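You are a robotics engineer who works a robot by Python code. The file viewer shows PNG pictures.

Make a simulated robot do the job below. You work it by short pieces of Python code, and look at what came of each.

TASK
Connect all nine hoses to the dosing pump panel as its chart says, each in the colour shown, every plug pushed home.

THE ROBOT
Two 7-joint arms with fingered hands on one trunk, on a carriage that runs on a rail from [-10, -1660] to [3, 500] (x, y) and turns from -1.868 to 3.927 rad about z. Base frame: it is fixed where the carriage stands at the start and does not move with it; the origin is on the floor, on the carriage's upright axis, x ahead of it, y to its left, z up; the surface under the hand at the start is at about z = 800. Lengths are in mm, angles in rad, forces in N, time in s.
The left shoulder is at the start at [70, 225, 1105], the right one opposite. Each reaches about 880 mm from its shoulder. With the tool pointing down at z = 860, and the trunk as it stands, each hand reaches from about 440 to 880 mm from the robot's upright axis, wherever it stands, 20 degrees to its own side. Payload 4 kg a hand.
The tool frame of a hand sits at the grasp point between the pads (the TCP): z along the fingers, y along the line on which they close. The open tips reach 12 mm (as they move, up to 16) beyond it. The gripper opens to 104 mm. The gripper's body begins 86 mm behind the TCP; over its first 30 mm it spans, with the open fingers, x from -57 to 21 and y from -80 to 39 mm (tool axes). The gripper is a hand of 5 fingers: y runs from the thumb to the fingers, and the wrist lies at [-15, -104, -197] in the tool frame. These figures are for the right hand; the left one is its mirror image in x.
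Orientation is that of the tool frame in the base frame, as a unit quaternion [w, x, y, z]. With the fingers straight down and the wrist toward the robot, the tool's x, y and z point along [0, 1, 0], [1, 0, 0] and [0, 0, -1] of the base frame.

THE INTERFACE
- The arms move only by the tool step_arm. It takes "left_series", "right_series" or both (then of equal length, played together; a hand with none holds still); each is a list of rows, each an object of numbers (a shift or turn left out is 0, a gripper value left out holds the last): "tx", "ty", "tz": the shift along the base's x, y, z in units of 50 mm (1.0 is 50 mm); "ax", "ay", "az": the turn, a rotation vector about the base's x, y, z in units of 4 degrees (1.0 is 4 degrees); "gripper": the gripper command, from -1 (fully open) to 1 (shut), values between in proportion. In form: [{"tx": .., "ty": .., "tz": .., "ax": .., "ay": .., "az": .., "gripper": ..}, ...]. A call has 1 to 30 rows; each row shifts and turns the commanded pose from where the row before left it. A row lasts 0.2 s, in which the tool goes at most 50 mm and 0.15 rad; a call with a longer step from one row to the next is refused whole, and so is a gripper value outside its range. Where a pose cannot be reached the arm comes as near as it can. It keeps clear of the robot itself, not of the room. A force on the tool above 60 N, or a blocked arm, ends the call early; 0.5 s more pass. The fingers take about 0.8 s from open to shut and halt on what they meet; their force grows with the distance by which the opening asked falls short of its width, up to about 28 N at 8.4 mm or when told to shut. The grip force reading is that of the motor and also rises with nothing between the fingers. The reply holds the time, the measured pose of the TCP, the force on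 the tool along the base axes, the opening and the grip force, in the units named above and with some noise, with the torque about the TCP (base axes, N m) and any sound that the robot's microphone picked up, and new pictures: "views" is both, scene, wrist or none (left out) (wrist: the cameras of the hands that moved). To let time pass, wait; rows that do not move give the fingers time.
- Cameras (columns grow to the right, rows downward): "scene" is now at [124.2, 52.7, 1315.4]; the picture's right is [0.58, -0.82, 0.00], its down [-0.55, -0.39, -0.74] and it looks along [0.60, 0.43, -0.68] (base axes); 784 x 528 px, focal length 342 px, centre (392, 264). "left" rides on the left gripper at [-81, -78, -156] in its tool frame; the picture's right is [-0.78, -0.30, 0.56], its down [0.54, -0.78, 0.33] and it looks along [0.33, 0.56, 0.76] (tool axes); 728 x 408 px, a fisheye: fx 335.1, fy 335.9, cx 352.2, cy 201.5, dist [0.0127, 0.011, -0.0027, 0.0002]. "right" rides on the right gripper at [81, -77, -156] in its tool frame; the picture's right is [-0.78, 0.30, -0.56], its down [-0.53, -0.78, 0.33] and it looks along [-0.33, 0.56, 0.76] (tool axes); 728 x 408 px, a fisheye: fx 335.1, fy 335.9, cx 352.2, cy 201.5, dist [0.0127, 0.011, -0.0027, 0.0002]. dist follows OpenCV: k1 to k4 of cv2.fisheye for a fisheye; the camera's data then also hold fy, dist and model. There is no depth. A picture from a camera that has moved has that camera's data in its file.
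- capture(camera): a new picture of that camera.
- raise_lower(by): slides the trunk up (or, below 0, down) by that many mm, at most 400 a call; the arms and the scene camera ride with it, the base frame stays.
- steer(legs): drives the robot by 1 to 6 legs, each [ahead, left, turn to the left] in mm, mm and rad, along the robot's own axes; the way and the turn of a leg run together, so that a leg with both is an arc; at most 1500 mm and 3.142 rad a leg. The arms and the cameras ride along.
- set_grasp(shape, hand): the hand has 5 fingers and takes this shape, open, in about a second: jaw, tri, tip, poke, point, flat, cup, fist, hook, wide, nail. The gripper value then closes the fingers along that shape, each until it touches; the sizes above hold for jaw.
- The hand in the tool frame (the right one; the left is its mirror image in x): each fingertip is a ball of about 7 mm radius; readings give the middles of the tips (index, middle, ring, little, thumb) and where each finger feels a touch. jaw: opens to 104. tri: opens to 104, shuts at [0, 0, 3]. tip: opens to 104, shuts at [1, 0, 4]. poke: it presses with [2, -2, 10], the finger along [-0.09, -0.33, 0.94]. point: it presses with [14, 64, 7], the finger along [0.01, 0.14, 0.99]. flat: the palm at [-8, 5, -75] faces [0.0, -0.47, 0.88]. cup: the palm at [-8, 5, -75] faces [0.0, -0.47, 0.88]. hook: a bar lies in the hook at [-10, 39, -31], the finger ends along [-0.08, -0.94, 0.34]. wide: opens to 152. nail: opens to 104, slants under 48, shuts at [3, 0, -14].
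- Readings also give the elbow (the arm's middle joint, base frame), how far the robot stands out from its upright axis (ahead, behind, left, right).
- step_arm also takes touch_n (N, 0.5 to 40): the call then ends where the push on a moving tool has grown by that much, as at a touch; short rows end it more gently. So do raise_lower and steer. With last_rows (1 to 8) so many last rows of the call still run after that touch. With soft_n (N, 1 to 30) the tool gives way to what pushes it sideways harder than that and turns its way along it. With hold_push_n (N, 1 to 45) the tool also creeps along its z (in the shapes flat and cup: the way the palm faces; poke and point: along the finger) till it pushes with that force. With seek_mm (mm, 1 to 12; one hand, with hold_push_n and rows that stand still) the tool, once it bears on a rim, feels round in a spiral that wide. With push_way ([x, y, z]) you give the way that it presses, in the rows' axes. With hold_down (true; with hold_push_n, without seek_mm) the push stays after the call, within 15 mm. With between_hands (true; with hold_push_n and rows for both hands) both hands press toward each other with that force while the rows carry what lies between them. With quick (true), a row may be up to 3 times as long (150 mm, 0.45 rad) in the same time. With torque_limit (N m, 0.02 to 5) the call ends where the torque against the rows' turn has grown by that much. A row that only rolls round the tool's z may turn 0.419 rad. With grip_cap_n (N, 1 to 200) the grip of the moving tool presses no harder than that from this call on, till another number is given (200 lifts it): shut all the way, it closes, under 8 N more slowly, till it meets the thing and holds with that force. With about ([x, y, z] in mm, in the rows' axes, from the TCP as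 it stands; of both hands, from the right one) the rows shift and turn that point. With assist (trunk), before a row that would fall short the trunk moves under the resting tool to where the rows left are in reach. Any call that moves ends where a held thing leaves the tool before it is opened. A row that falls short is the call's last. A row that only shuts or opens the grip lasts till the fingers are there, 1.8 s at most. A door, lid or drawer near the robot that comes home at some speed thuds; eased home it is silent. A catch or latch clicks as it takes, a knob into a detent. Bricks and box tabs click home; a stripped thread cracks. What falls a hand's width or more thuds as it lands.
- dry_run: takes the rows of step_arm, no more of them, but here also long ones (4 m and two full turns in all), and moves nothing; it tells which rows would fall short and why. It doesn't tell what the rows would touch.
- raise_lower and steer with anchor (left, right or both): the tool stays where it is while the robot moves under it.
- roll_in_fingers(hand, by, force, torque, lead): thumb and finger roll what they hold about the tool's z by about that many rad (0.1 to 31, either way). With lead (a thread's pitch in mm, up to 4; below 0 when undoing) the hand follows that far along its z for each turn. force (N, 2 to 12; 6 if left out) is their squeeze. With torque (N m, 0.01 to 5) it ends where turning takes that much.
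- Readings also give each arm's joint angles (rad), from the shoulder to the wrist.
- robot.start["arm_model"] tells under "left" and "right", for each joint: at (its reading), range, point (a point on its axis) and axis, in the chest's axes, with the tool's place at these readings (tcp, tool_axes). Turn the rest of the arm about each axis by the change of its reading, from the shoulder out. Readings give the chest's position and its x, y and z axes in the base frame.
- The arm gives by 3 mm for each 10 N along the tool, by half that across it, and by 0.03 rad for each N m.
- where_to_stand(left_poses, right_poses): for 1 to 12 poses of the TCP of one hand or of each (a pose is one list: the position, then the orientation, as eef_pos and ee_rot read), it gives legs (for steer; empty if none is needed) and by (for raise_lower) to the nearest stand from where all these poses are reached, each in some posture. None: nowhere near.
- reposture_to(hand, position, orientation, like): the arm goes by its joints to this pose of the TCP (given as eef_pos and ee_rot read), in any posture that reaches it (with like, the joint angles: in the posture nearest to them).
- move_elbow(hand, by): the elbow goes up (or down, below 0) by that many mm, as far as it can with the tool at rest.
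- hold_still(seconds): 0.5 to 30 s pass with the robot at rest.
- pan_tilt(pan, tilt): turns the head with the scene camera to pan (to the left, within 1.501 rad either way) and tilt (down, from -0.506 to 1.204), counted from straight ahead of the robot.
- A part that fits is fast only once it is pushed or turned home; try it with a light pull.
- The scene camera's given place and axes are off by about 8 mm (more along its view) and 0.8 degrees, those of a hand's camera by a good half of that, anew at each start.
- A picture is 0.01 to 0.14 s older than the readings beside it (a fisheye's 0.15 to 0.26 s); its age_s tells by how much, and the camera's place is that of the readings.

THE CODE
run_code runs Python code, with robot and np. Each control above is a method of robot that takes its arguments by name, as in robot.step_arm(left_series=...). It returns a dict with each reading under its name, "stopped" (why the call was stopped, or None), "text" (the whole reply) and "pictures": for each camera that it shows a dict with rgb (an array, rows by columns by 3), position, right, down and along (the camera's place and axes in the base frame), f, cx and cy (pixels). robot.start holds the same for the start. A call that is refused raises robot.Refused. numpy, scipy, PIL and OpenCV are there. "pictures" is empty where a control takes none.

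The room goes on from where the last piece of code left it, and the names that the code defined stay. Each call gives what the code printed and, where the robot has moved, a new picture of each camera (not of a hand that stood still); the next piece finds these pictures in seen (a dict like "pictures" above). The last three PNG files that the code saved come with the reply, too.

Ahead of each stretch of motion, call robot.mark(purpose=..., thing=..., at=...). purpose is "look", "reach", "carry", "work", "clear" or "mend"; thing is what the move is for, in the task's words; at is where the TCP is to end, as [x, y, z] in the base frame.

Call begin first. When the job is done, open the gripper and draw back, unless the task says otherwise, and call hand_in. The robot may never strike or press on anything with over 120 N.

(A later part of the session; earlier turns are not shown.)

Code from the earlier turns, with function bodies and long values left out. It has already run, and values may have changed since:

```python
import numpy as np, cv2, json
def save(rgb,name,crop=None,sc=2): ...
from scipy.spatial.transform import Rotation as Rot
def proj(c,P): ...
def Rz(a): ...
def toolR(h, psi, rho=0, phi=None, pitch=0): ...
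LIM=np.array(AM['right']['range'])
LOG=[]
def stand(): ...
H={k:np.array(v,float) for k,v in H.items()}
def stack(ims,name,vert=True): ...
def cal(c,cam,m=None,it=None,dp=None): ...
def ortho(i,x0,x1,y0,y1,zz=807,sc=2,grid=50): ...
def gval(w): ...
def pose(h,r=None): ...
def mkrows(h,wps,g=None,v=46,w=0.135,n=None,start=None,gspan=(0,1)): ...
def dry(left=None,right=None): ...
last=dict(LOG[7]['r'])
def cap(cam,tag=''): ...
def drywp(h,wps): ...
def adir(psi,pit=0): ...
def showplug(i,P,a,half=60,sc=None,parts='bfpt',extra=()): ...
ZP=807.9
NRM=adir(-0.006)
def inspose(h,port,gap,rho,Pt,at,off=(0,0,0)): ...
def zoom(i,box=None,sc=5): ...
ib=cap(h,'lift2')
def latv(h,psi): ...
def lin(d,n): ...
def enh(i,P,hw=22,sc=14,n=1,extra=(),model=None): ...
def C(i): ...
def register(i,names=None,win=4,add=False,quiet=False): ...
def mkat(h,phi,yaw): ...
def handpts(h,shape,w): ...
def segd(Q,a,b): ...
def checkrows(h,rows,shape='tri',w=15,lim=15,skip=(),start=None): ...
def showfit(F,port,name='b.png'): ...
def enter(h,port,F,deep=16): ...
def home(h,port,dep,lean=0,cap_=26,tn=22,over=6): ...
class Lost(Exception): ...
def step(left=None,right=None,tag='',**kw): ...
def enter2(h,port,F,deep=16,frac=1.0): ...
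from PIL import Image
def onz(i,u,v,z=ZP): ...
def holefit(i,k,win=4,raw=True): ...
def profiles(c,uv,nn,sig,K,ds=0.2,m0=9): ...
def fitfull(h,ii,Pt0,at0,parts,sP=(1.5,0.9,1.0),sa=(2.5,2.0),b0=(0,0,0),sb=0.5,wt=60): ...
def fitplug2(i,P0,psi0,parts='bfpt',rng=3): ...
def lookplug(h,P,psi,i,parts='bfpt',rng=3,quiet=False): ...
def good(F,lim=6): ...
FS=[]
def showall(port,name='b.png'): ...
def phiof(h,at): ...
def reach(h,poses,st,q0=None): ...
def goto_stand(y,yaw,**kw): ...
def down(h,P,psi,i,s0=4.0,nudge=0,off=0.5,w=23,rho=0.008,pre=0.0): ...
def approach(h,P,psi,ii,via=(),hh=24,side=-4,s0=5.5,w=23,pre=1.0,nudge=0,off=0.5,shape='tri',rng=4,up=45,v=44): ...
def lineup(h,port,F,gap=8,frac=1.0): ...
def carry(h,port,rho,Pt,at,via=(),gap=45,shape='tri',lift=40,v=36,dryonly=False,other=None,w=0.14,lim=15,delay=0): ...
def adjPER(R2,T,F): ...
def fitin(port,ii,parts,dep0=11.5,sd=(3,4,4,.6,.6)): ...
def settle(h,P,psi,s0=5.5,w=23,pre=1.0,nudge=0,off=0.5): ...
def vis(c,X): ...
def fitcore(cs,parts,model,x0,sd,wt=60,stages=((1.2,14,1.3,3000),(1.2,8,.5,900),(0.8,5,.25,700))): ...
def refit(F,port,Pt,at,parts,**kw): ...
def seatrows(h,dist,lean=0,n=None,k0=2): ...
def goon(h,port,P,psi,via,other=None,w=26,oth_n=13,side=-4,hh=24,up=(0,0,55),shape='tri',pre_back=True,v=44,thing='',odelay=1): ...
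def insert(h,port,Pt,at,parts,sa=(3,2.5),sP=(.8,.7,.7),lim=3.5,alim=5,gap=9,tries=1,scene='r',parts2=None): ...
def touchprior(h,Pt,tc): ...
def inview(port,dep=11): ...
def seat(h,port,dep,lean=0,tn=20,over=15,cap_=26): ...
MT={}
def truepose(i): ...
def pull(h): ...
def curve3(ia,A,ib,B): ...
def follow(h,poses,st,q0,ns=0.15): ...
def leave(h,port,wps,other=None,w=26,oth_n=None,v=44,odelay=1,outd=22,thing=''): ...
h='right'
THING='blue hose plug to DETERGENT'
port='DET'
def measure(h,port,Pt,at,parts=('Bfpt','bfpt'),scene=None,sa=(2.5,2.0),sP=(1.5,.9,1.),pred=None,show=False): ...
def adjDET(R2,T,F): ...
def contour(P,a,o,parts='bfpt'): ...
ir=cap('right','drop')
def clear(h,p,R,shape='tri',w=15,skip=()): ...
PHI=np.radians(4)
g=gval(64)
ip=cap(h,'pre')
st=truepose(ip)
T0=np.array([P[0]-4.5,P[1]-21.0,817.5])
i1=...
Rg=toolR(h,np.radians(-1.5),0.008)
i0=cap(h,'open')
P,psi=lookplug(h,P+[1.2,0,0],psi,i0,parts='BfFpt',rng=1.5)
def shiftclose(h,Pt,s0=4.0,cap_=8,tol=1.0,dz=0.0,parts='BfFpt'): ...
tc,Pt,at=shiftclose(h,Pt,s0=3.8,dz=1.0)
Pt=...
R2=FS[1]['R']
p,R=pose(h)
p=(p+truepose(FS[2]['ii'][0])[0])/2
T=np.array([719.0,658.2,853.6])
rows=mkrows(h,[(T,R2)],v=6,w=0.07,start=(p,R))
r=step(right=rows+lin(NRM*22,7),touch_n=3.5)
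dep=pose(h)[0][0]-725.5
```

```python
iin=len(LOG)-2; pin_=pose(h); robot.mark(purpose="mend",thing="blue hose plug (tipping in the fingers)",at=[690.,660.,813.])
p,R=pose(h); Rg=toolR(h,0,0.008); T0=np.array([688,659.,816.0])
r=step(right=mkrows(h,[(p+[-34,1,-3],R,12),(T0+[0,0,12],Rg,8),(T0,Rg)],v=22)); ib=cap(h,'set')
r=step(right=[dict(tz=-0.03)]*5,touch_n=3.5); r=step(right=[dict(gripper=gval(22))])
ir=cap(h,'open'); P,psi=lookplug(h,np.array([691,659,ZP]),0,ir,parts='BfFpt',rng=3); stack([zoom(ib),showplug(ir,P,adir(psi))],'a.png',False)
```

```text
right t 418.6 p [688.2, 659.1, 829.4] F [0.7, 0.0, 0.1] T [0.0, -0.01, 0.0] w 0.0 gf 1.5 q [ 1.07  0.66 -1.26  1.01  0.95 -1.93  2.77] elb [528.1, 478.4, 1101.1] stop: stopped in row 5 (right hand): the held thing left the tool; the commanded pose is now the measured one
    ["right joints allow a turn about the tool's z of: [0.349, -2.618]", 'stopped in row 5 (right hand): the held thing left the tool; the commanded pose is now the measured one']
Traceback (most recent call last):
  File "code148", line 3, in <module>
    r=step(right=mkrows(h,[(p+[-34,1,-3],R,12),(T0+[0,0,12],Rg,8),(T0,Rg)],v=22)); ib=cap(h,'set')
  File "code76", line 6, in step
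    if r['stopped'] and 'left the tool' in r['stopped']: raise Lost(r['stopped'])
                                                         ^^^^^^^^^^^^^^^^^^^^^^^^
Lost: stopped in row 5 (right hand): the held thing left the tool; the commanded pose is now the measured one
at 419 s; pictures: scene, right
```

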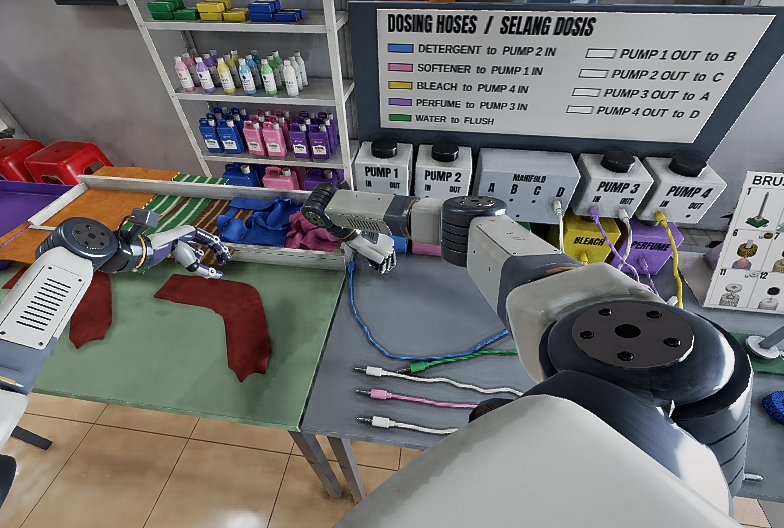

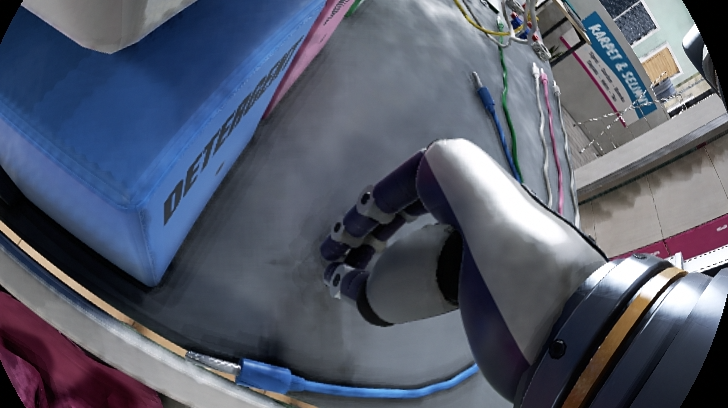

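```python
ir=cap('right','drop'); il=cap('left','drop'); isc=cap('scene','drop'); register(ir,win=7); register(il,win=4); register(isc,win=3)
Pa=onz(ir,265,375); Pb=onz(ir,188,355); psi=np.arctan2(*(Pb-Pa)[[1,0]]); P,psi,sc_=fitplug2(ir,Pa,psi,'bfpt',3); print(P,np.degrees(psi),sc_)
stack([ortho(ir,540,790,620,800,sc=3,grid=25),ortho(il,380,790,300,800,sc=1.8)],'a.png',False)
ims=[]
for k in (231,233,235,iin):
    c=C(k); print(k,LOG[k]['cam'],LOG[k]['tag'],LOG[k]['r']['right_eef_pos'])
    ims.append(enh(k,H['DET']-NRM*(62 if k==231 else 32),30,8,extra=[H['DET']-NRM*d for d in (0,10,20,43,53,63,101)]))
stack(ims,'b.png',False)
for k in (230,232,234): print(k,truepose(k)[0],np.degrees(Rot.from_matrix(truepose(k)[1]@truepose(230)[1].T).as_rotvec()),C(k)['position'])
print(np.degrees(Rot.from_matrix(pin_[1]@truepose(230)[1].T).as_rotvec()))
```

```text
reg 238 right ['DET', 'SOF'] shift [1.43 1.41 0.96] rot [-0.29  0.17  1.04] rms 0.27
  reg 239 left ['DET', 'WAT'] shift [0.15 0.04 0.79] rot [ 0.48  0.76 -0.84] rms 0.12
  reg 240 scene ['B', 'C', 'F', '4O'] shift [ 0.    0.05 -0.01] rot [ 0.01 -0.07 -0.01] rms 0.09
[699.91 735.87 807.9 ] 9.79925446372414 0.49368546235196115
231 left m [681.1, 658.5, 853.3]
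233 left m [715.4, 657.6, 853.3]
235 left m [717.8, 659.8, 851.4]
236 left in [729.2, 657.4, 854.7]
230 [681.87 659.04 853.98] [0. 0. 0.] [ 749.91  735.35 1017.32]
232 [715.16 658.33 853.02] [-0.43 -0.45  0.89] [ 780.71  736.91 1016.3 ]
234 [719.85 658.9  851.91] [-0.66  0.66  0.3 ] [ 789.35  737.45 1013.56]
[-0.5  -0.34  0.76]
at 419 s; pictures: a.png, b.png
```

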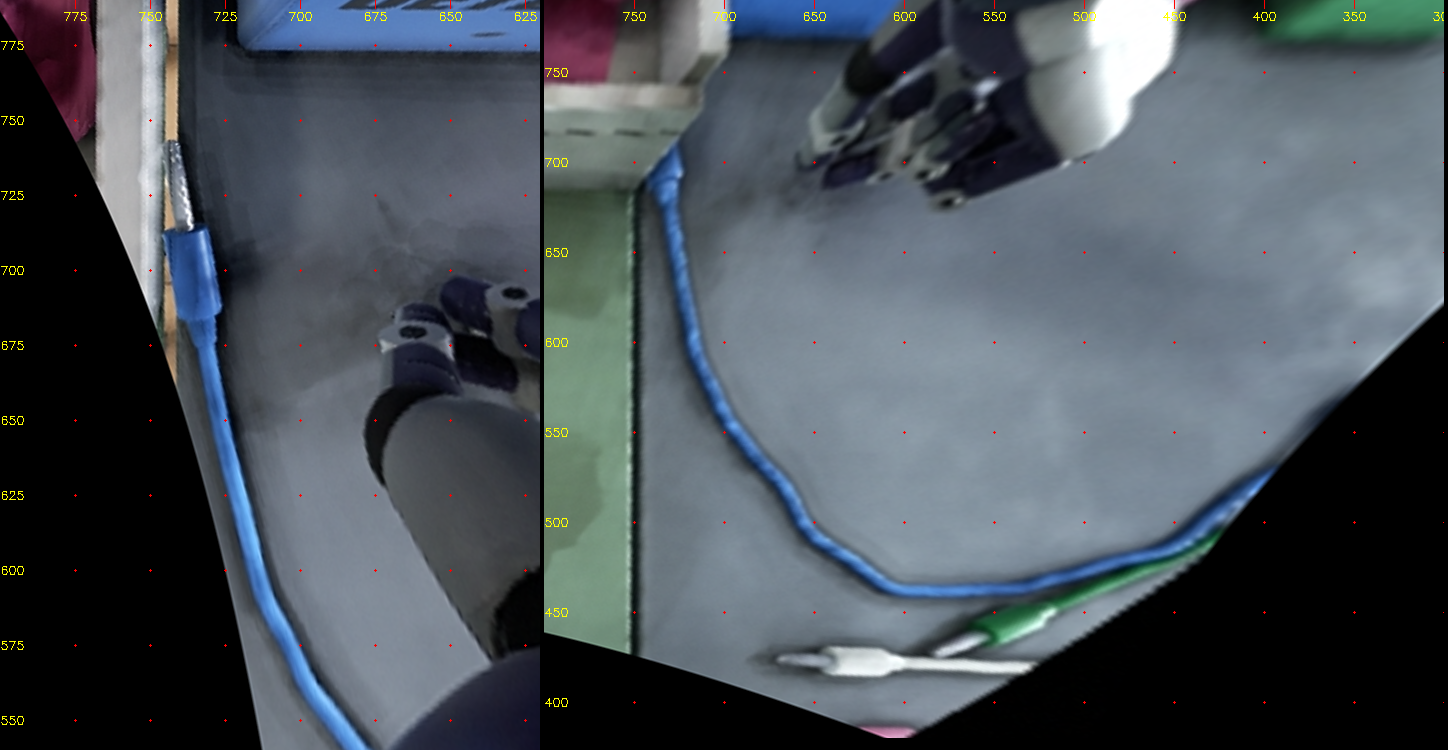

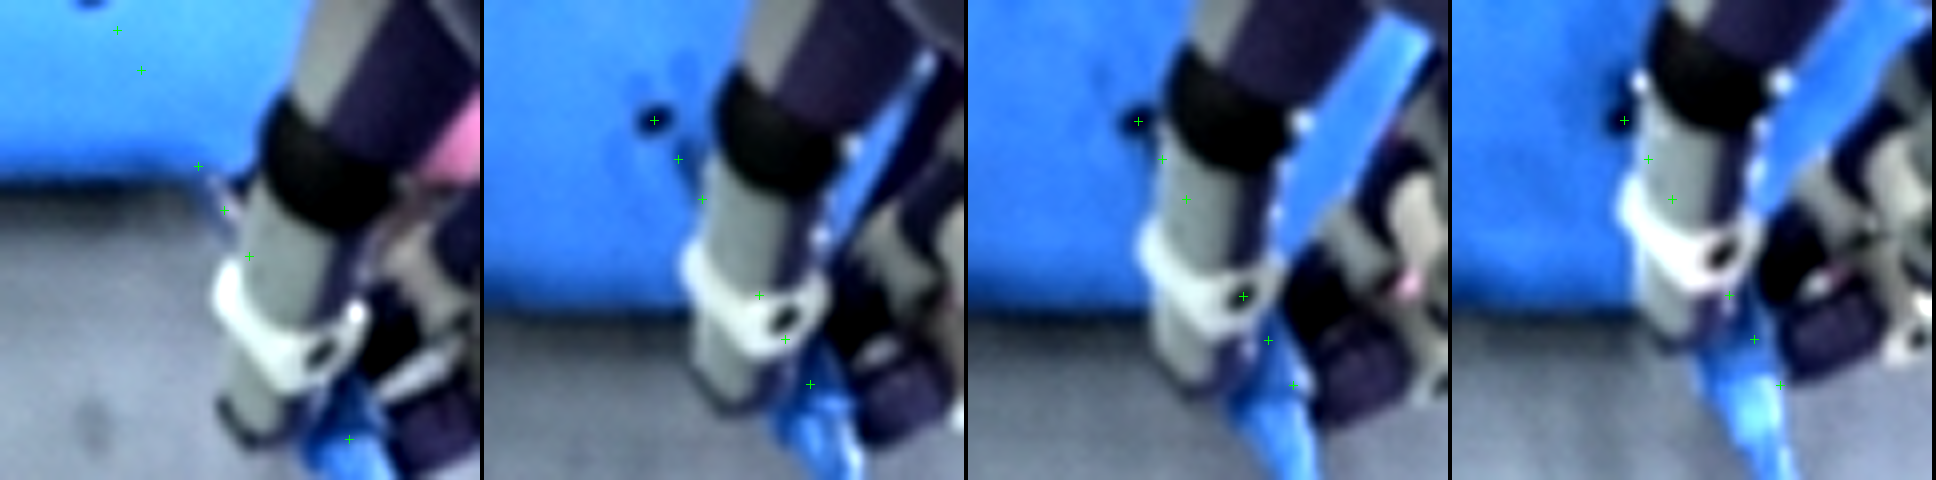

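```python
PHI=np.radians(30); PtT=np.array([3.3,-.7,5.6]); atT=mkat('right',30,0)
for yaw in (0.35,0.5,0.65):
  for z in (1226,1300):
    for hd in (15,30,45):
        ps=[(np.array([560,660,950.]),toolR('right',np.radians(60),0.2)),(np.array([655,680,812.]),toolR('right',np.radians(hd))),inspose('right','DET',12,.45,PtT,atT),inspose('right','DET',-33,.45,PtT,mkat('right',36,0))]
        o,qs,el=follow('right',ps,(497,yaw,z),[1.0,0.3,-1.3,1.5,0.5,-1.4,1.8]); print(yaw,z,hd,o,qs[0].round(2),qs[1].round(2))
PHI=np.radians(4)
drywp('right',[(np.array([640,715,850.]),toolR('right',np.radians(14))),(np.array([638,724,812.]),toolR('right',np.radians(14))),(np.array([600,650,814.]),toolR('right',np.radians(30)))])
```

```text
0.35 1226 15 [0.2  0.22 0.24] [ 0.88 -0.2  -0.92  0.71 -0.22 -1.66  2.57] [ 0.89 -0.1  -0.59  0.86 -0.08 -1.59  2.68]
0.35 1226 30 [0.29 0.29 0.24] [ 0.79 -0.06 -0.95  1.   -0.22 -1.59  2.37] [ 0.89 -0.11 -0.56  0.86 -0.11 -1.59  2.67]
0.35 1226 45 [0.33 0.29 0.25] [ 0.74  0.08 -0.98  1.18 -0.16 -1.45  2.19] [ 0.88 -0.12 -0.55  0.86 -0.13 -1.59  2.66]
0.35 1300 15 [-0.09  0.04 -0.03] [ 0.92 -0.37 -0.75  0.21 -0.41 -1.34  2.68] [ 0.89 -0.15 -0.57  0.6  -0.14 -1.36  2.73]
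0.35 1300 30 [ 0.23  0.23 -0.03] [ 0.72 -0.17 -0.82  0.7  -0.41 -1.35  2.42] [ 0.88 -0.16 -0.55  0.6  -0.15 -1.36  2.73]
0.35 1300 45 [ 0.37  0.24 -0.03] [ 0.64 -0.04 -0.85  0.94 -0.36 -1.24  2.2 ] [ 0.88 -0.16 -0.53  0.6  -0.17 -1.36  2.72]
0.5 1226 15 [0.15 0.25 0.35] [ 0.74 -0.03 -0.73  0.98 -0.35 -1.77  2.5 ] [ 0.73 -0.04 -0.28  1.1  -0.31 -1.67  2.54]
0.5 1226 30 [0.23 0.33 0.35] [ 0.67  0.1  -0.78  1.2  -0.3  -1.67  2.32] [ 0.73 -0.04 -0.27  1.1  -0.31 -1.67  2.54]
0.5 1226 45 [0.27 0.33 0.35] [ 0.63  0.23 -0.83  1.36 -0.21 -1.52  2.16] [ 0.73 -0.03 -0.28  1.1  -0.3  -1.68  2.55]
0.5 1300 15 [0.25 0.27 0.27] [ 0.71 -0.15 -0.55  0.68 -0.55 -1.52  2.56] [ 0.7  -0.05 -0.28  0.91 -0.32 -1.48  2.62]
0.5 1300 30 [0.37 0.35 0.27] [ 0.58 -0.03 -0.61  0.96 -0.51 -1.43  2.34] [ 0.7  -0.05 -0.28  0.91 -0.33 -1.48  2.62]
0.5 1300 45 [0.41 0.35 0.27] [ 0.51  0.09 -0.65  1.14 -0.43 -1.3   2.14] [ 0.7  -0.05 -0.27  0.91 -0.33 -1.48  2.62]
0.65 1226 15 [0.09 0.19 0.33] [ 0.62  0.11 -0.57  1.19 -0.41 -1.84  2.45] [ 0.61 -0.02  0.    1.3  -0.47 -1.7   2.4 ]
0.65 1226 30 [0.19 0.28 0.33] [ 0.55  0.24 -0.64  1.37 -0.32 -1.73  2.3 ] [ 0.61 -0.01 -0.02  1.3  -0.46 -1.71  2.42]
0.65 1226 45 [0.24 0.29 0.32] [ 0.51  0.37 -0.69  1.51 -0.21 -1.58  2.17] [ 0.61  0.01 -0.04  1.3  -0.43 -1.72  2.43]
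0.65 1300 15 [0.31 0.36 0.39] [ 0.55 -0.05 -0.34  0.95 -0.66 -1.59  2.47] [ 0.57 -0.02 -0.    1.13 -0.46 -1.52  2.5 ]
0.65 1300 30 [0.35 0.39 0.39] [ 0.44  0.06 -0.4   1.16 -0.59 -1.47  2.27] [ 0.57 -0.01 -0.01  1.13 -0.46 -1.52  2.5 ]
0.65 1300 45 [0.38 0.4  0.39] [ 0.37  0.17 -0.45  1.31 -0.47 -1.33  2.09] [ 0.57 -0.01 -0.02  1.13 -0.45 -1.52  2.51]
['every row is in reach']
at 419 s; pictures: scene
```

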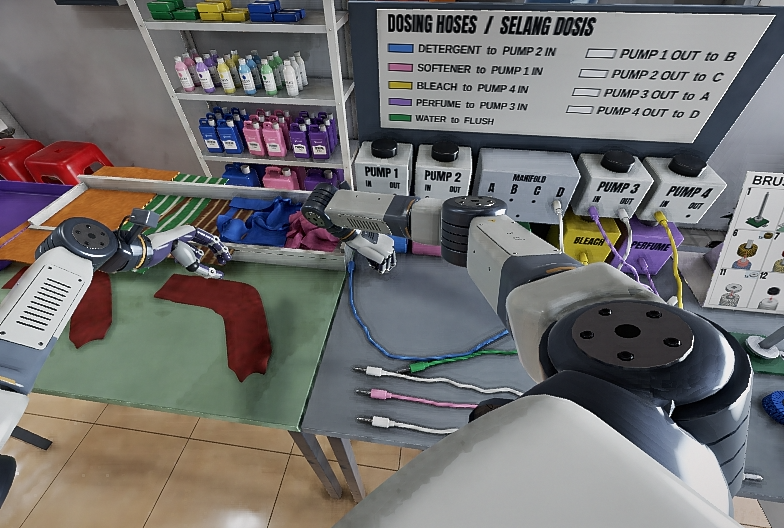

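```python
hd=np.radians(15); Rg=toolR(h,hd,0.02); Q=np.array([638,723.5,0])+latv(h,hd)*3.5
robot.mark(purpose="mend",thing="blue hose (its plug lies against the tray)",at=[628.,652.,813.])
p,R=pose(h); rows=mkrows(h,[(np.array([655,690,842.]),toolR(h,0.15,0.02),18),(Q+[-1,-.4,832],Rg,8),(Q+[0,0,817],Rg)],v=24,g=gval(22),gspan=(0,.4))
lr=mkrows('left',[(np.array([330,985,1000.]),Rz(np.radians(25))@pose('left')[1])]); n=max(len(rows),len(lr)); rows+=[{}]*(n-len(rows)); lr+=[{}]*(n-len(lr))
checkrows(h,rows,'tri',22,lim=25,start=(p,R)); t=dry(left=lr,right=rows)['text']; print(t[:80]); assert 'every row' in t
step(left=lr,right=rows); i1=cap(h,'hose'); register(i1,win=6); p,R=truepose(i1); print(p)
im=ortho(i1,580,760,670,780,zz=804,sc=4,grid=10); Image.fromarray(im).save('a.png')
```

```text
rows 7 ['n/a'] near: {'panel': (19.0, 22, 0)}
every row is in reach
left fingertips at the last pose, as now bent (base frame)
left t 420.5 p [331.0, 984.5, 999.9] F [-0.2, -0.8, 0.0] T [-0.01, -0.01, -0.01] w 30.9 gf 0.0 q [ 1.08  0.73 -1.13  1.8   1.09 -0.93  1.  ] elb [-140.3, 1009.9, 1111.0] stop: None
    ["left joints allow a turn about the tool's z of: [3.142, -2.618]", "right joints allow a turn about the tool's z of: [0.524, -2.618]"]
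right t 420.5 p [638.1, 722.2, 817.8] F [-0.5, 0.5, 0.1] T [0.01, 0.03, 0.02] w 21.9 gf 0.0 q [ 1.07  0.56 -1.33  1.1   0.9  -1.91  2.73] elb [514.3, 505.9, 1089.0] stop: None
    ["left joints allow a turn about the tool's z of: [3.142, -2.618]", "right joints allow a turn about the tool's z of: [0.524, -2.618]"]
  reg 241 right ['DET'] shift [ 0.03  0.21 -0.22] rot [-0.06 -0.06 -0.06] rms 0.01
[638.1  720.06 816.9 ]
at 421 s; pictures: scene, right, left, a.png
```

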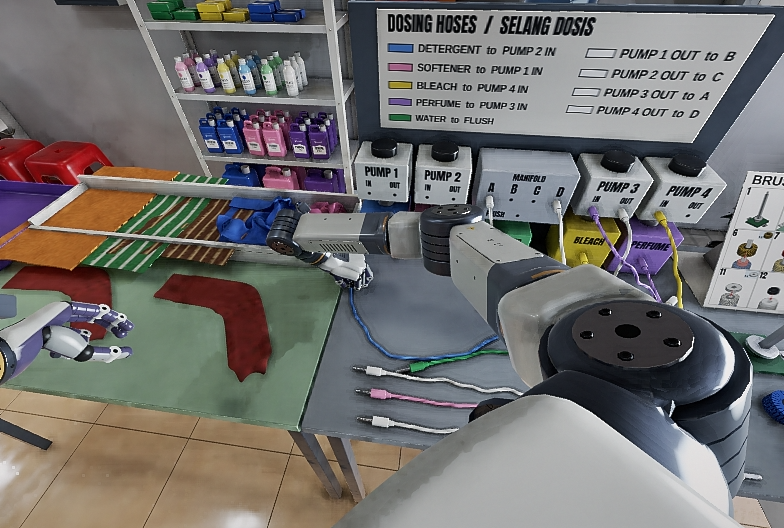

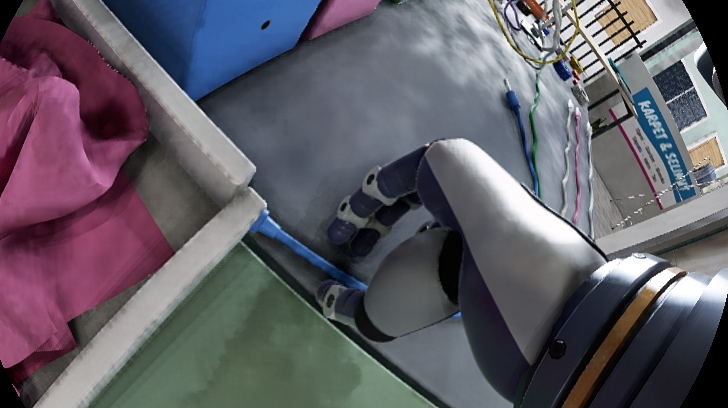

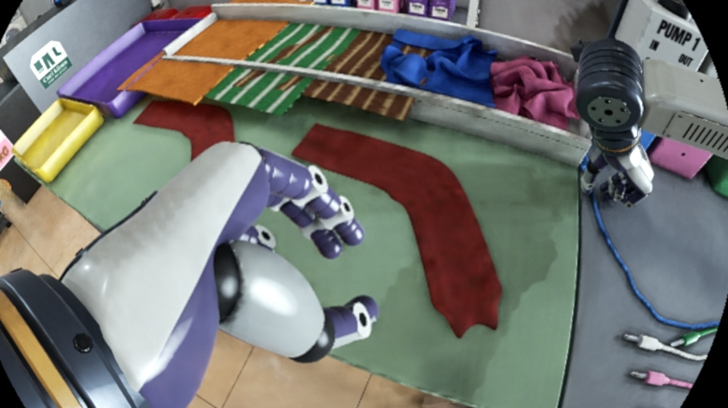

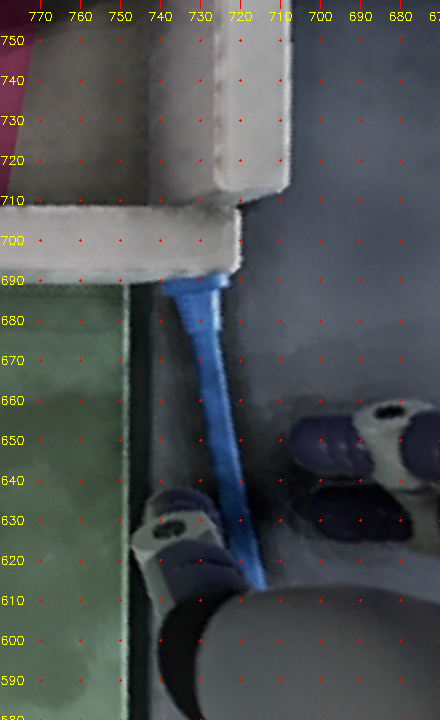

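```python
r=step(right=[dict(tz=-0.035)]*6,touch_n=3.5); r=step(right=[dict(gripper=1.0,tz=-0.01)],grip_cap_n=6); p,R=pose(h)
try: r=step(right=mkrows(h,[(p+[0,-6,2.0],R,4),(np.array([626,650,p[2]+2.0]),toolR(h,np.radians(17),0.02))],v=18))
except Lost as e: print(e)
r=step(right=[dict(gripper=gval(26)),dict(tz=0.3),dict(tz=0.4)])
ir=cap(h,'drop'); register(ir,win=7); Image.fromarray(ortho(ir,560,790,580,780,sc=3,grid=25)).save('a.png')
```

```text
right t 422.2 p [636.8, 722.4, 813.1] F [-0.5, 0.2, 0.9] T [-0.02, 0.0, 0.01] w 21.8 gf 0.2 q [ 1.07  0.56 -1.33  1.09  0.89 -1.9   2.72] elb [516.4, 510.3, 1087.5] stop: stopped in row 6 (right hand): the force on the tool changed by as much as was asked; the commanded pose now lies on the row's line, as far along as the tool got
    ['right_touch: [-, [-13.1, 16.9, 11.9], -, -, -]', "right joints allow a turn about the tool's z of: [0.524, -2.618]", "stopped in row 6 (right hand): the force on the tool changed by as much as was asked; the commanded pose now lies on the row's line, as far along as the tool got"]
right t 423.5 p [637.1, 720.0, 813.1] F [0.3, -0.8, 3.0] T [-0.07, 0.07, -0.01] w 0.0 gf 2.4 q [ 1.07  0.56 -1.33  1.09  0.89 -1.9   2.72] elb [515.7, 509.1, 1085.6] stop: None
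    ['right_touch: [-, [-12.6, 3.1, 12.7], -, -, -]', "right joints allow a turn about the tool's z of: [0.524, -2.618]"]
right t 425.4 p [628.3, 650.2, 813.0] F [0.3, 0.6, 0.4] T [0.0, 0.0, -0.03] w 0.0 gf 6.5 q [ 0.97  0.79 -1.29  1.42  0.9  -1.91  2.77] elb [532.0, 427.6, 1085.1] stop: None
    ["right joints allow a turn about the tool's z of: [0.349, -2.443]"]
right t 427.2 p [626.6, 650.9, 848.1] F [0.4, 0.1, -0.4] T [0.02, 0.04, 0.02] w 25.0 gf 0.1 q [ 1.03  0.82 -1.29  1.48  0.95 -1.98  2.79] elb [538.4, 424.3, 1104.7] stop: None
    ["right joints allow a turn about the tool's z of: [0.175, -2.443]"]
  reg 242 right ['DET', 'SOF'] shift [ 0.92  0.09 -0.27] rot [-0.08 -0.4  -0.01] rms 0.05
at 427 s; pictures: scene, right, a.png
```

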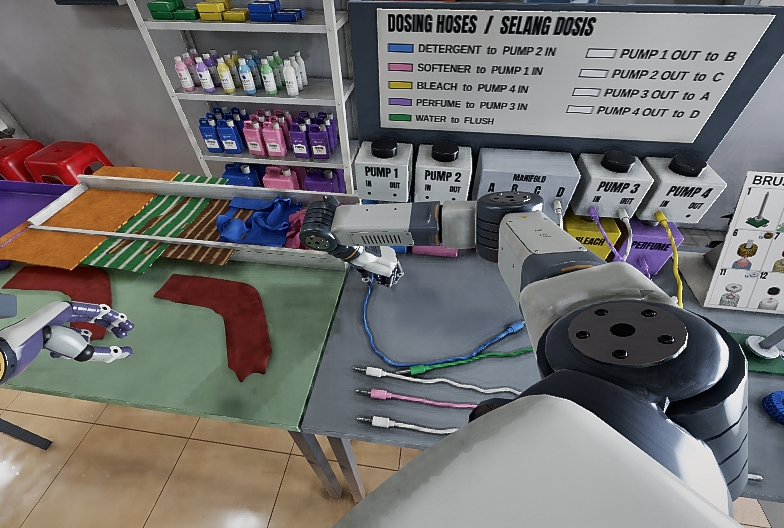

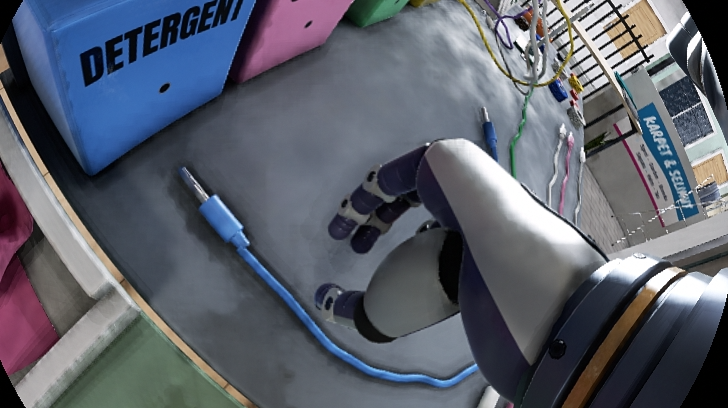

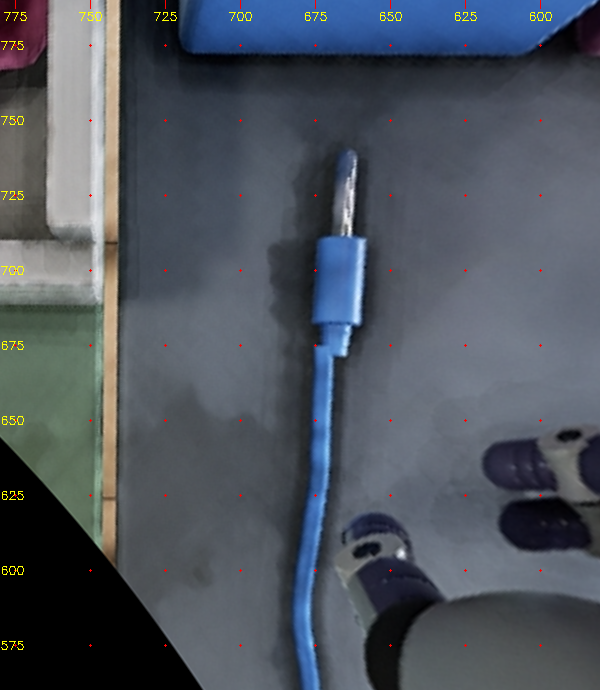

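```python
i_s=cap('scene','now'); i_r=cap('right','now'); i_l=cap('left','now')
save(LOG[i_s]['c']['rgb'],'a.png',sc=2); save(LOG[i_r]['c']['rgb'],'b.png',sc=2); save(LOG[i_l]['c']['rgb'],'c.png',sc=2)
print(i_s,i_r,i_l, stand(), pose('right')[0], pose('left')[0]); print(last.keys())
```

```text
243 244 245 (496.5, 0.88, 1227.5) [626.6 650.9 848.1] [ 331.   984.3 1000. ]
dict_keys(['stopped', 'time', 'left_eef_pos', 'left_ee_rot', 'left_ft_force', 'left_wrist_torque', 'left_gripper_width', 'left_finger_force', 'left_shape', 'left_fingertips', 'left_joint angles', 'left_elbow', 'right_eef_pos', 'right_ee_rot', 'right_ft_force', 'right_wrist_torque', 'right_gripper_width', 'right_finger_force', 'right_shape', 'right_fingertips', 'right_joint angles', 'right_elbow', 'trunk travel left (down, up)', 'robot x, y, heading', 'stands out', 'chest position', 'chest axes', 'head pan, tilt', 'taken', 'text', "left joints allow a turn about the tool's z of", 'stopped in row 4 (left hand)', 'left_mean force', 'left_touch', 'right_mean force', 'heard', 'stopped in row 17 (left hand)', "right joints allow a turn about the tool's z of", 'right_touch', 'stopped in row 5 (right hand)', 'stopped in row 8 (right hand)', 'stopped in row 4 (right hand)', 'stopped in row 11 (right hand)', 'stopped in row 13 (right hand)', 'stopped in row 3 (left hand)', 'stopped in row 9 (left hand)', 'stopped in row 8 (left hand)', 'stopped in row 10 (left hand)', 'stopped in row 1 (left hand)', 'stopped in row 6 (left hand)', 'stopped in row 6 (right hand)', 'stopped in row 9 (right hand)', 'stopped in row 7 (right hand)', 'stopped in row 1 (right hand)'])
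at 428 s; pictures: a.png, b.png, c.png
```

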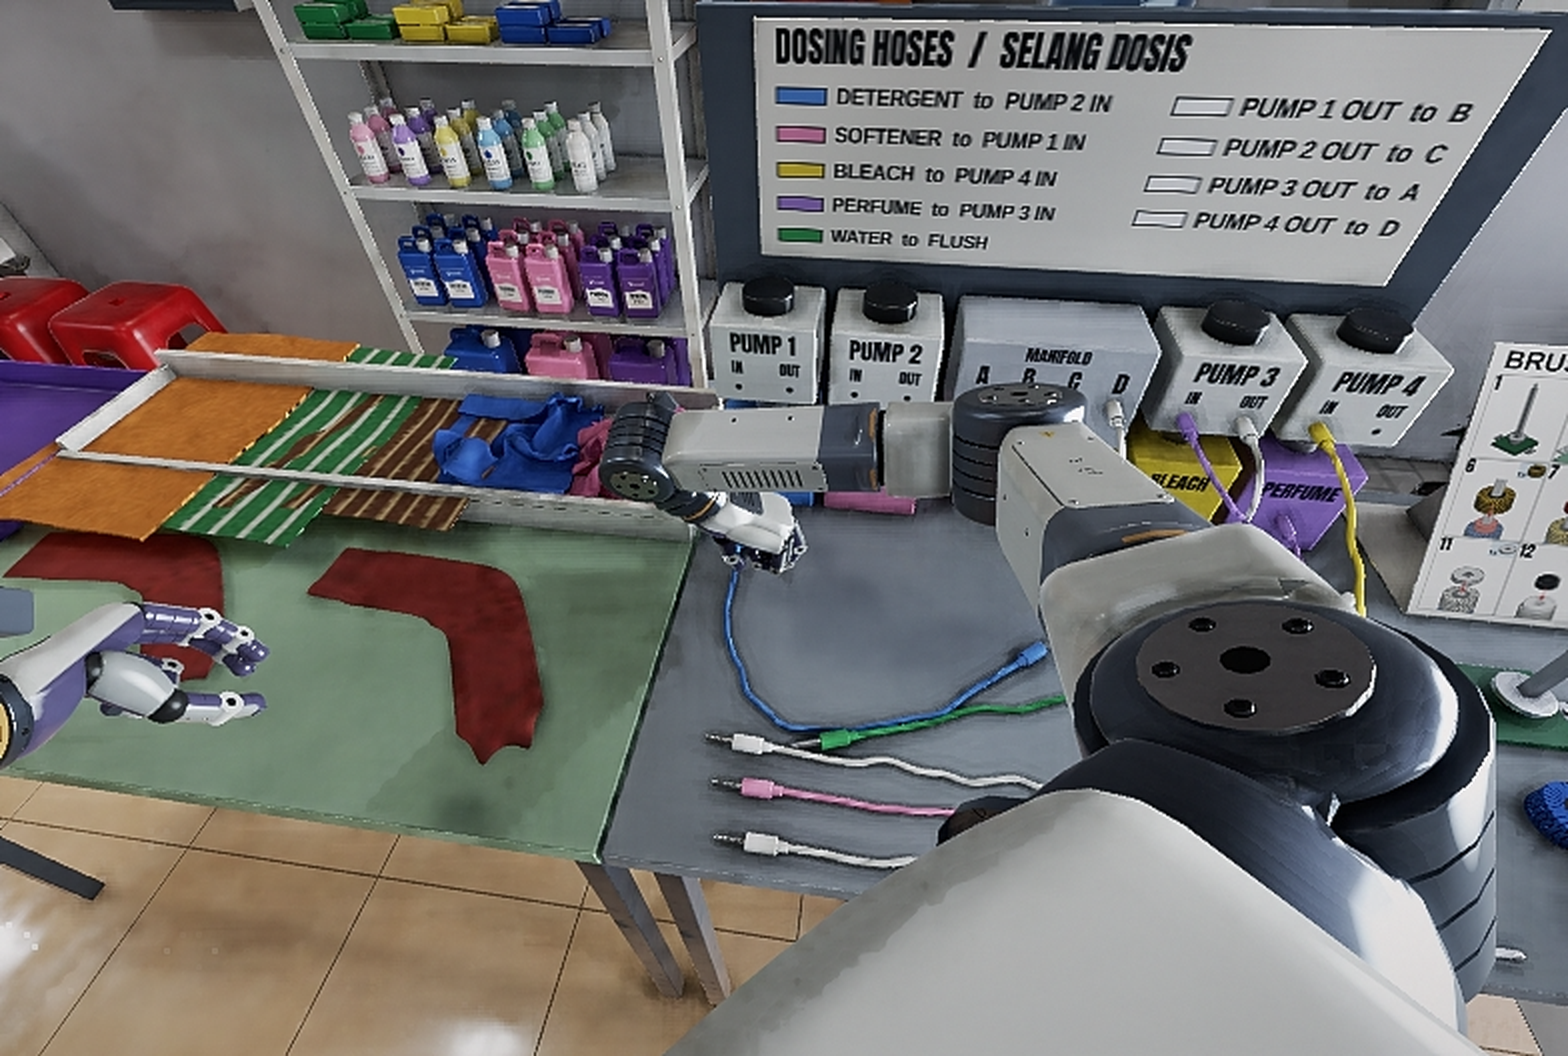

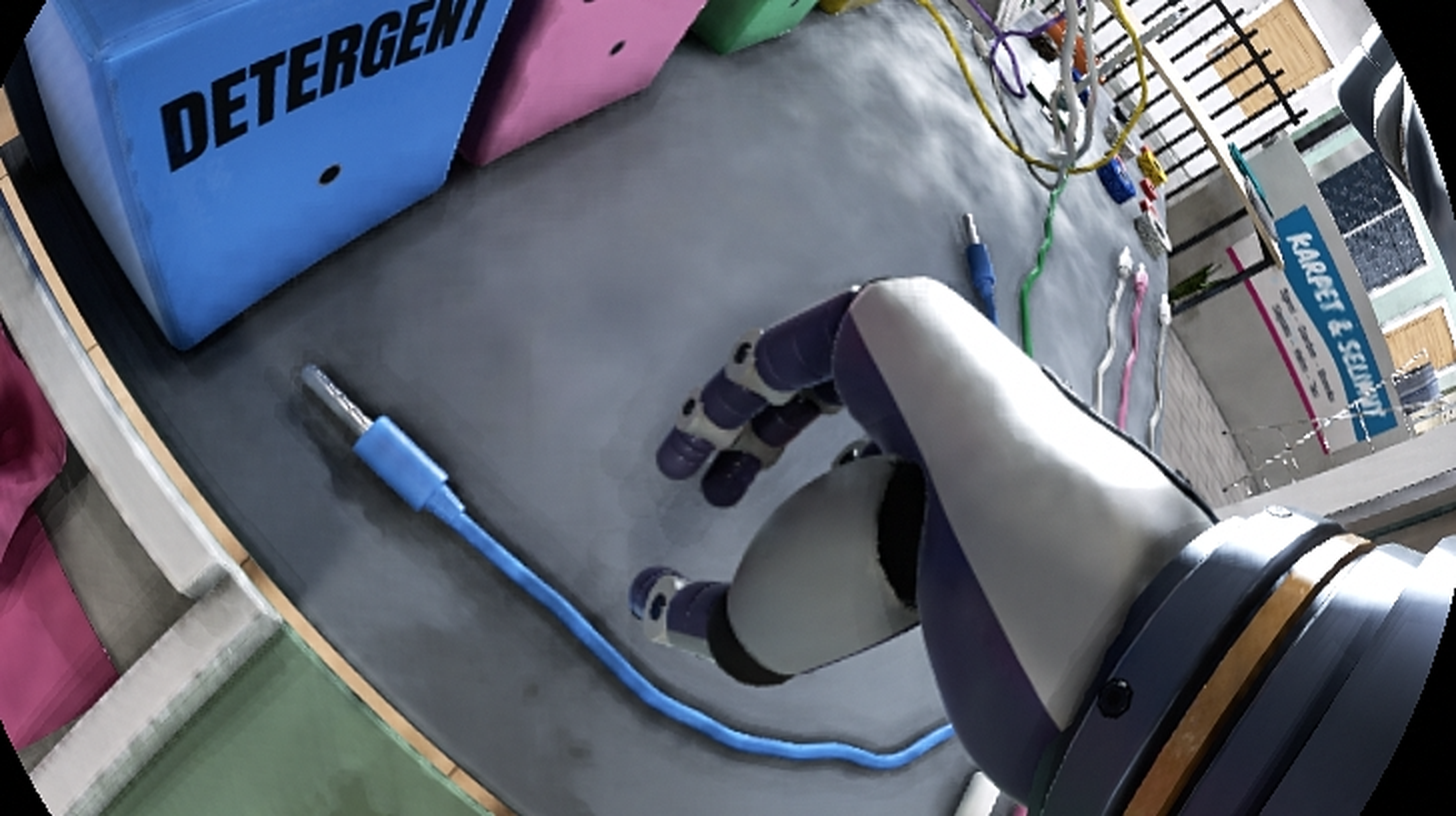

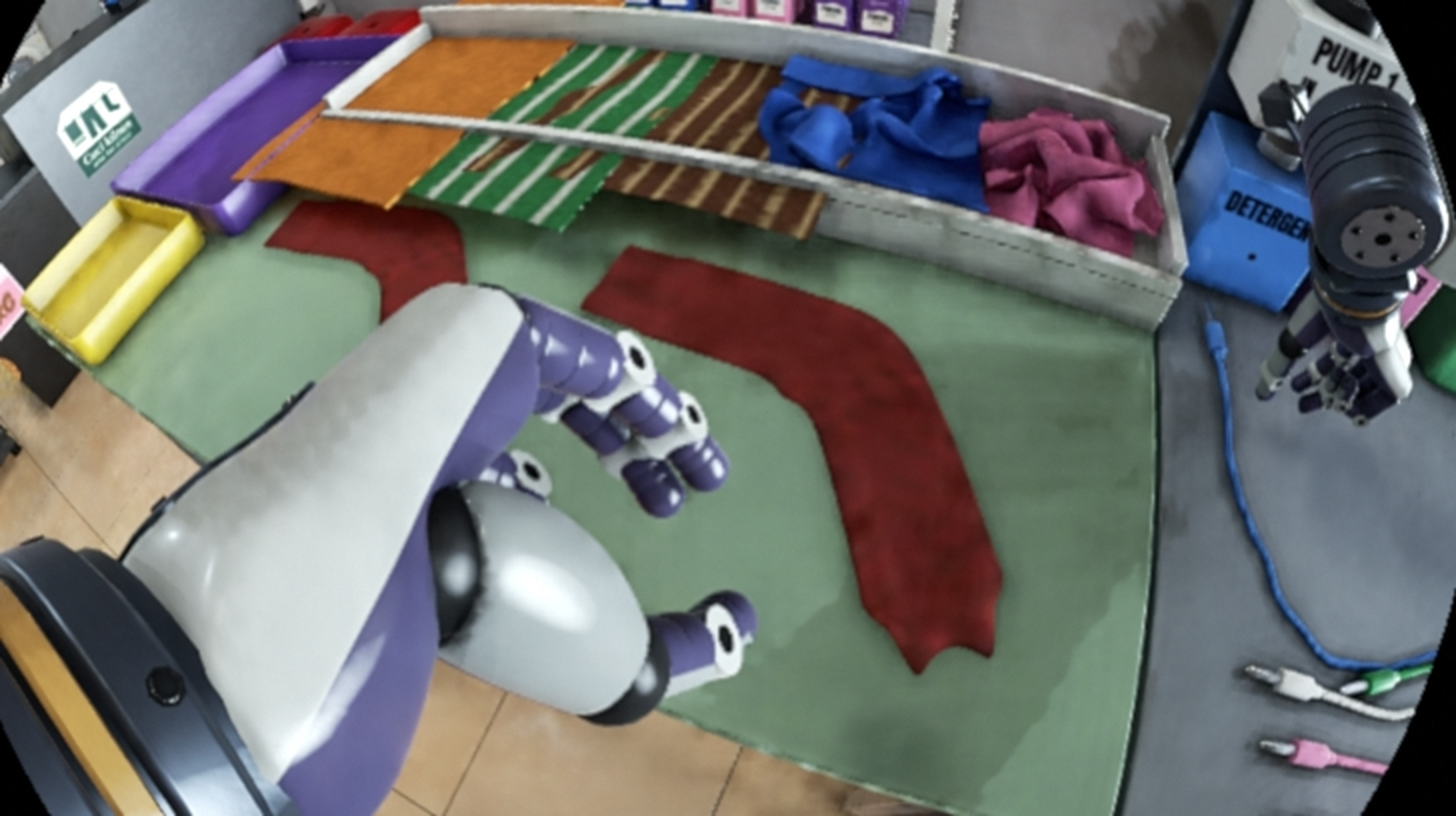

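```python
import linecache
ks=[k for k in linecache.cache if not k.startswith('/')]
print(len(ks),ks[:3],ks[-3:])
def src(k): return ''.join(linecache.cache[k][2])
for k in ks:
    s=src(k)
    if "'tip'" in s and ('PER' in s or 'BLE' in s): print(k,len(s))
```

```text
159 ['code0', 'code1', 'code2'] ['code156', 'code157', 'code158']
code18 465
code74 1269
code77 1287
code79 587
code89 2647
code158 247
at 428 s; pictures: none, as the robot has not moved
```

```python
ir=i_r; register(ir,win=7)
P,psi,sc_=fitplug2(ir,np.array([697,667,ZP]),np.radians(-3),'bfpt',3); print(P,np.degrees(psi),sc_)
PHI=np.radians(30)
def seqtip(h,port,P,psi,rho):
    sg=1 if h=='right' else -1; PtT=np.array([sg*3.3,-.7,5.6])
    return [(P+[-30,0,90],toolR(h,psi,0.1)),(P+[-4,0,4],toolR(h,psi)),inspose(h,port,12,rho,PtT,mkat(h,30,0)),inspose(h,port,-33,rho,PtT,mkat(h,36,0))]
for y in (497,420,350,280):
    for yaw in (-0.75,-0.55,-0.35):
        for z in (1226,):
            o,qs,el=follow('left',seqtip('left','DET',P,psi,0.35),(y,yaw,z),[0.9,0.2,-0.9,1.1,0.4,-1.3,2.0]); print('L',y,yaw,z,o,qs[0].round(2),el)
for yaw in (0.5,0.7,0.88):
    for z in (1226,1300):
        o,qs,el=follow('right',seqtip('right','DET',P,psi,0.35),(497,yaw,z),last['right_joint angles']); print('R',yaw,z,o,qs[0].round(2),el)
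print(last['left_joint angles'],last['right_joint angles'],LIM)
```

```text
reg 244 right ['DET', 'SOF'] shift [ 0.62  0.71 -0.39] rot [-0.1  -0.4  -0.14] rms 0.03
[700.67 671.73 807.9 ] 1.9874585391470014 0.1612526477368197
L 497 -0.75 1226 [0.11 0.43 0.46] [ 0.14  0.1   0.61  1.72 -0.72 -1.51  1.82] [334. 558. 916.]
L 497 -0.55 1226 [0.26 0.41 0.43] [ 0.27  0.05  0.37  1.59 -0.79 -1.51  1.86] [326. 619. 921.]
L 497 -0.35 1226 [0.3  0.4  0.42] [ 0.38  0.03  0.08  1.43 -0.76 -1.54  1.97] [325. 666. 938.]
L 420 -0.75 1226 [-0.18 -0.17 -0.14] [ 0.45  1.48 -1.19  1.73  0.64 -1.39  3.  ] [ 437.  786. 1224.]
L 420 -0.55 1226 [0.17 0.43 0.46] [ 0.12  0.32  0.3   1.63 -0.49 -1.56  1.95] [330. 570. 921.]
L 420 -0.35 1226 [0.3  0.45 0.47] [ 0.33  0.12  0.2   1.49 -0.68 -1.46  1.86] [321. 614. 936.]
L 350 -0.75 1226 [-0.17 -0.14 -0.05] [ 1.03  1.6  -1.89  1.69  0.64 -1.2   3.  ] [ 415.  735. 1238.]
L 350 -0.55 1226 [0.08 0.23 0.45] [ 0.13  1.23 -0.58  1.61  0.4  -1.46  2.79] [323. 709. 996.]
L 350 -0.35 1226 [0.28 0.49 0.51] [ 0.26  0.3   0.2   1.49 -0.49 -1.45  1.87] [324. 571. 939.]
L 280 -0.75 1226 [-0.1  -0.05  0.04] [ 1.21  1.7  -2.11  1.6   0.61 -1.04  3.  ] [ 406.  671. 1254.]
L 280 -0.55 1226 [0.08 0.11 0.22] [ 0.32  1.44 -0.97  1.55  0.55 -1.21  2.9 ] [ 373.  713. 1199.]
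L 280 -0.35 1226 [0.43 0.53 0.56] [ 0.18  0.59  0.08  1.45 -0.2  -1.42  2.01] [325. 549. 950.]
R 0.5 1226 [0.06 0.27 0.33] [ 0.97 -0.18 -0.58  0.45 -0.38 -1.65  2.67] [ 393.  489. 1021.]
R 0.5 1300 [-0.08 -0.04  0.22] [ 0.86 -0.16 -0.59  0.45 -0.4  -1.57  2.74] [ 397.  498. 1108.]
R 0.7 1226 [-0.03  0.27  0.33] [ 0.7  -0.07 -0.09  0.92 -0.8  -1.74  2.43] [368. 527. 976.]
R 0.7 1300 [0.22 0.34 0.37] [ 0.75 -0.07 -0.09  0.59 -0.78 -1.55  2.63] [ 370.  516. 1045.]
R 0.88 1226 [-0.16  0.04  0.23] [ 0.71  0.49 -0.74  1.17  0.09 -1.97  2.83] [354. 559. 953.]
R 0.88 1300 [0.26 0.36 0.37] [ 0.57 -0.03  0.25  0.92 -0.96 -1.56  2.46] [ 349.  550. 1019.]
[1.084, 0.728, -1.131, 1.799, 1.091, -0.93, 0.997] [1.026, 0.819, -1.292, 1.484, 0.948, -1.977, 2.786] [[-1.15  2.97]
 [-0.4   2.57]
 [-2.57  2.57]
 [ 0.03  2.51]
 [-2.86  2.86]
 [-2.01  2.01]
 [-3.    3.  ]]
at 428 s; pictures: none, as the robot has not moved
```

```python
Pa=onz(ir,200,232); Pb=onz(ir,155,186); psi=np.arctan2(*(Pb-Pa)[[1,0]]); print(Pa,Pb,np.degrees(psi)); P,psi,sc_=fitplug2(ir,Pa,psi,'bfpt',3); print(P,np.degrees(psi),sc_)
Image.fromarray(showplug(ir,P,adir(psi))).save('a.png')
print(MT)
def camfor(h,p,R):
    m,Rm=MT[h]; c=dict(LOG[i_r if h=='right' else i_l]['c']); Rc=R@Rm
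    c.update(position=p+R@m,right=Rc[:,0],down=Rc[:,1],along=Rc[:,2]); return cal(c,h)
def occl(o,X,hands):
    out=[]
    for x in X:
        d=x-o; L=np.linalg.norm(d); d=d/L; m=99
        for hh,p,R,shape,w in hands:
            S=handpts(hh,shape,w); Q=p+S[:,:3]@R.T; keep_=np.linalg.norm(Q-o,axis=1)>S[:,3]+25; t=np.clip((Q-o)@d,0,L); m=min(m,(np.linalg.norm(Q-o-np.outer(t,d),axis=1)-S[:,3])[keep_].min())
        out.append(round(float(m)))
    return out
c_=camfor('right',*pose('right')); print(proj(c_,H['DET']),proj(C(ir),H['DET']))
```

```text
[698.42 687.48 807.9 ] [739.84 690.13 807.9 ] 3.6641395268398225
[698.68 687.25 807.9 ] 4.331668396621912 0.5713914982017103
{'left': (array([ -80.85,  -77.3 , -155.5 ]), array([[-0.78,  0.53,  0.33],
       [-0.3 , -0.78,  0.56],
       [ 0.56,  0.33,  0.76]])), 'right': (array([  81.05,  -77.9 , -155.9 ]), array([[-0.78, -0.53, -0.33],
       [ 0.3 , -0.78,  0.56],
       [-0.56,  0.33,  0.76]]))}
[164.32  85.55] [164.55  86.8 ]
at 428 s; pictures: a.png
```

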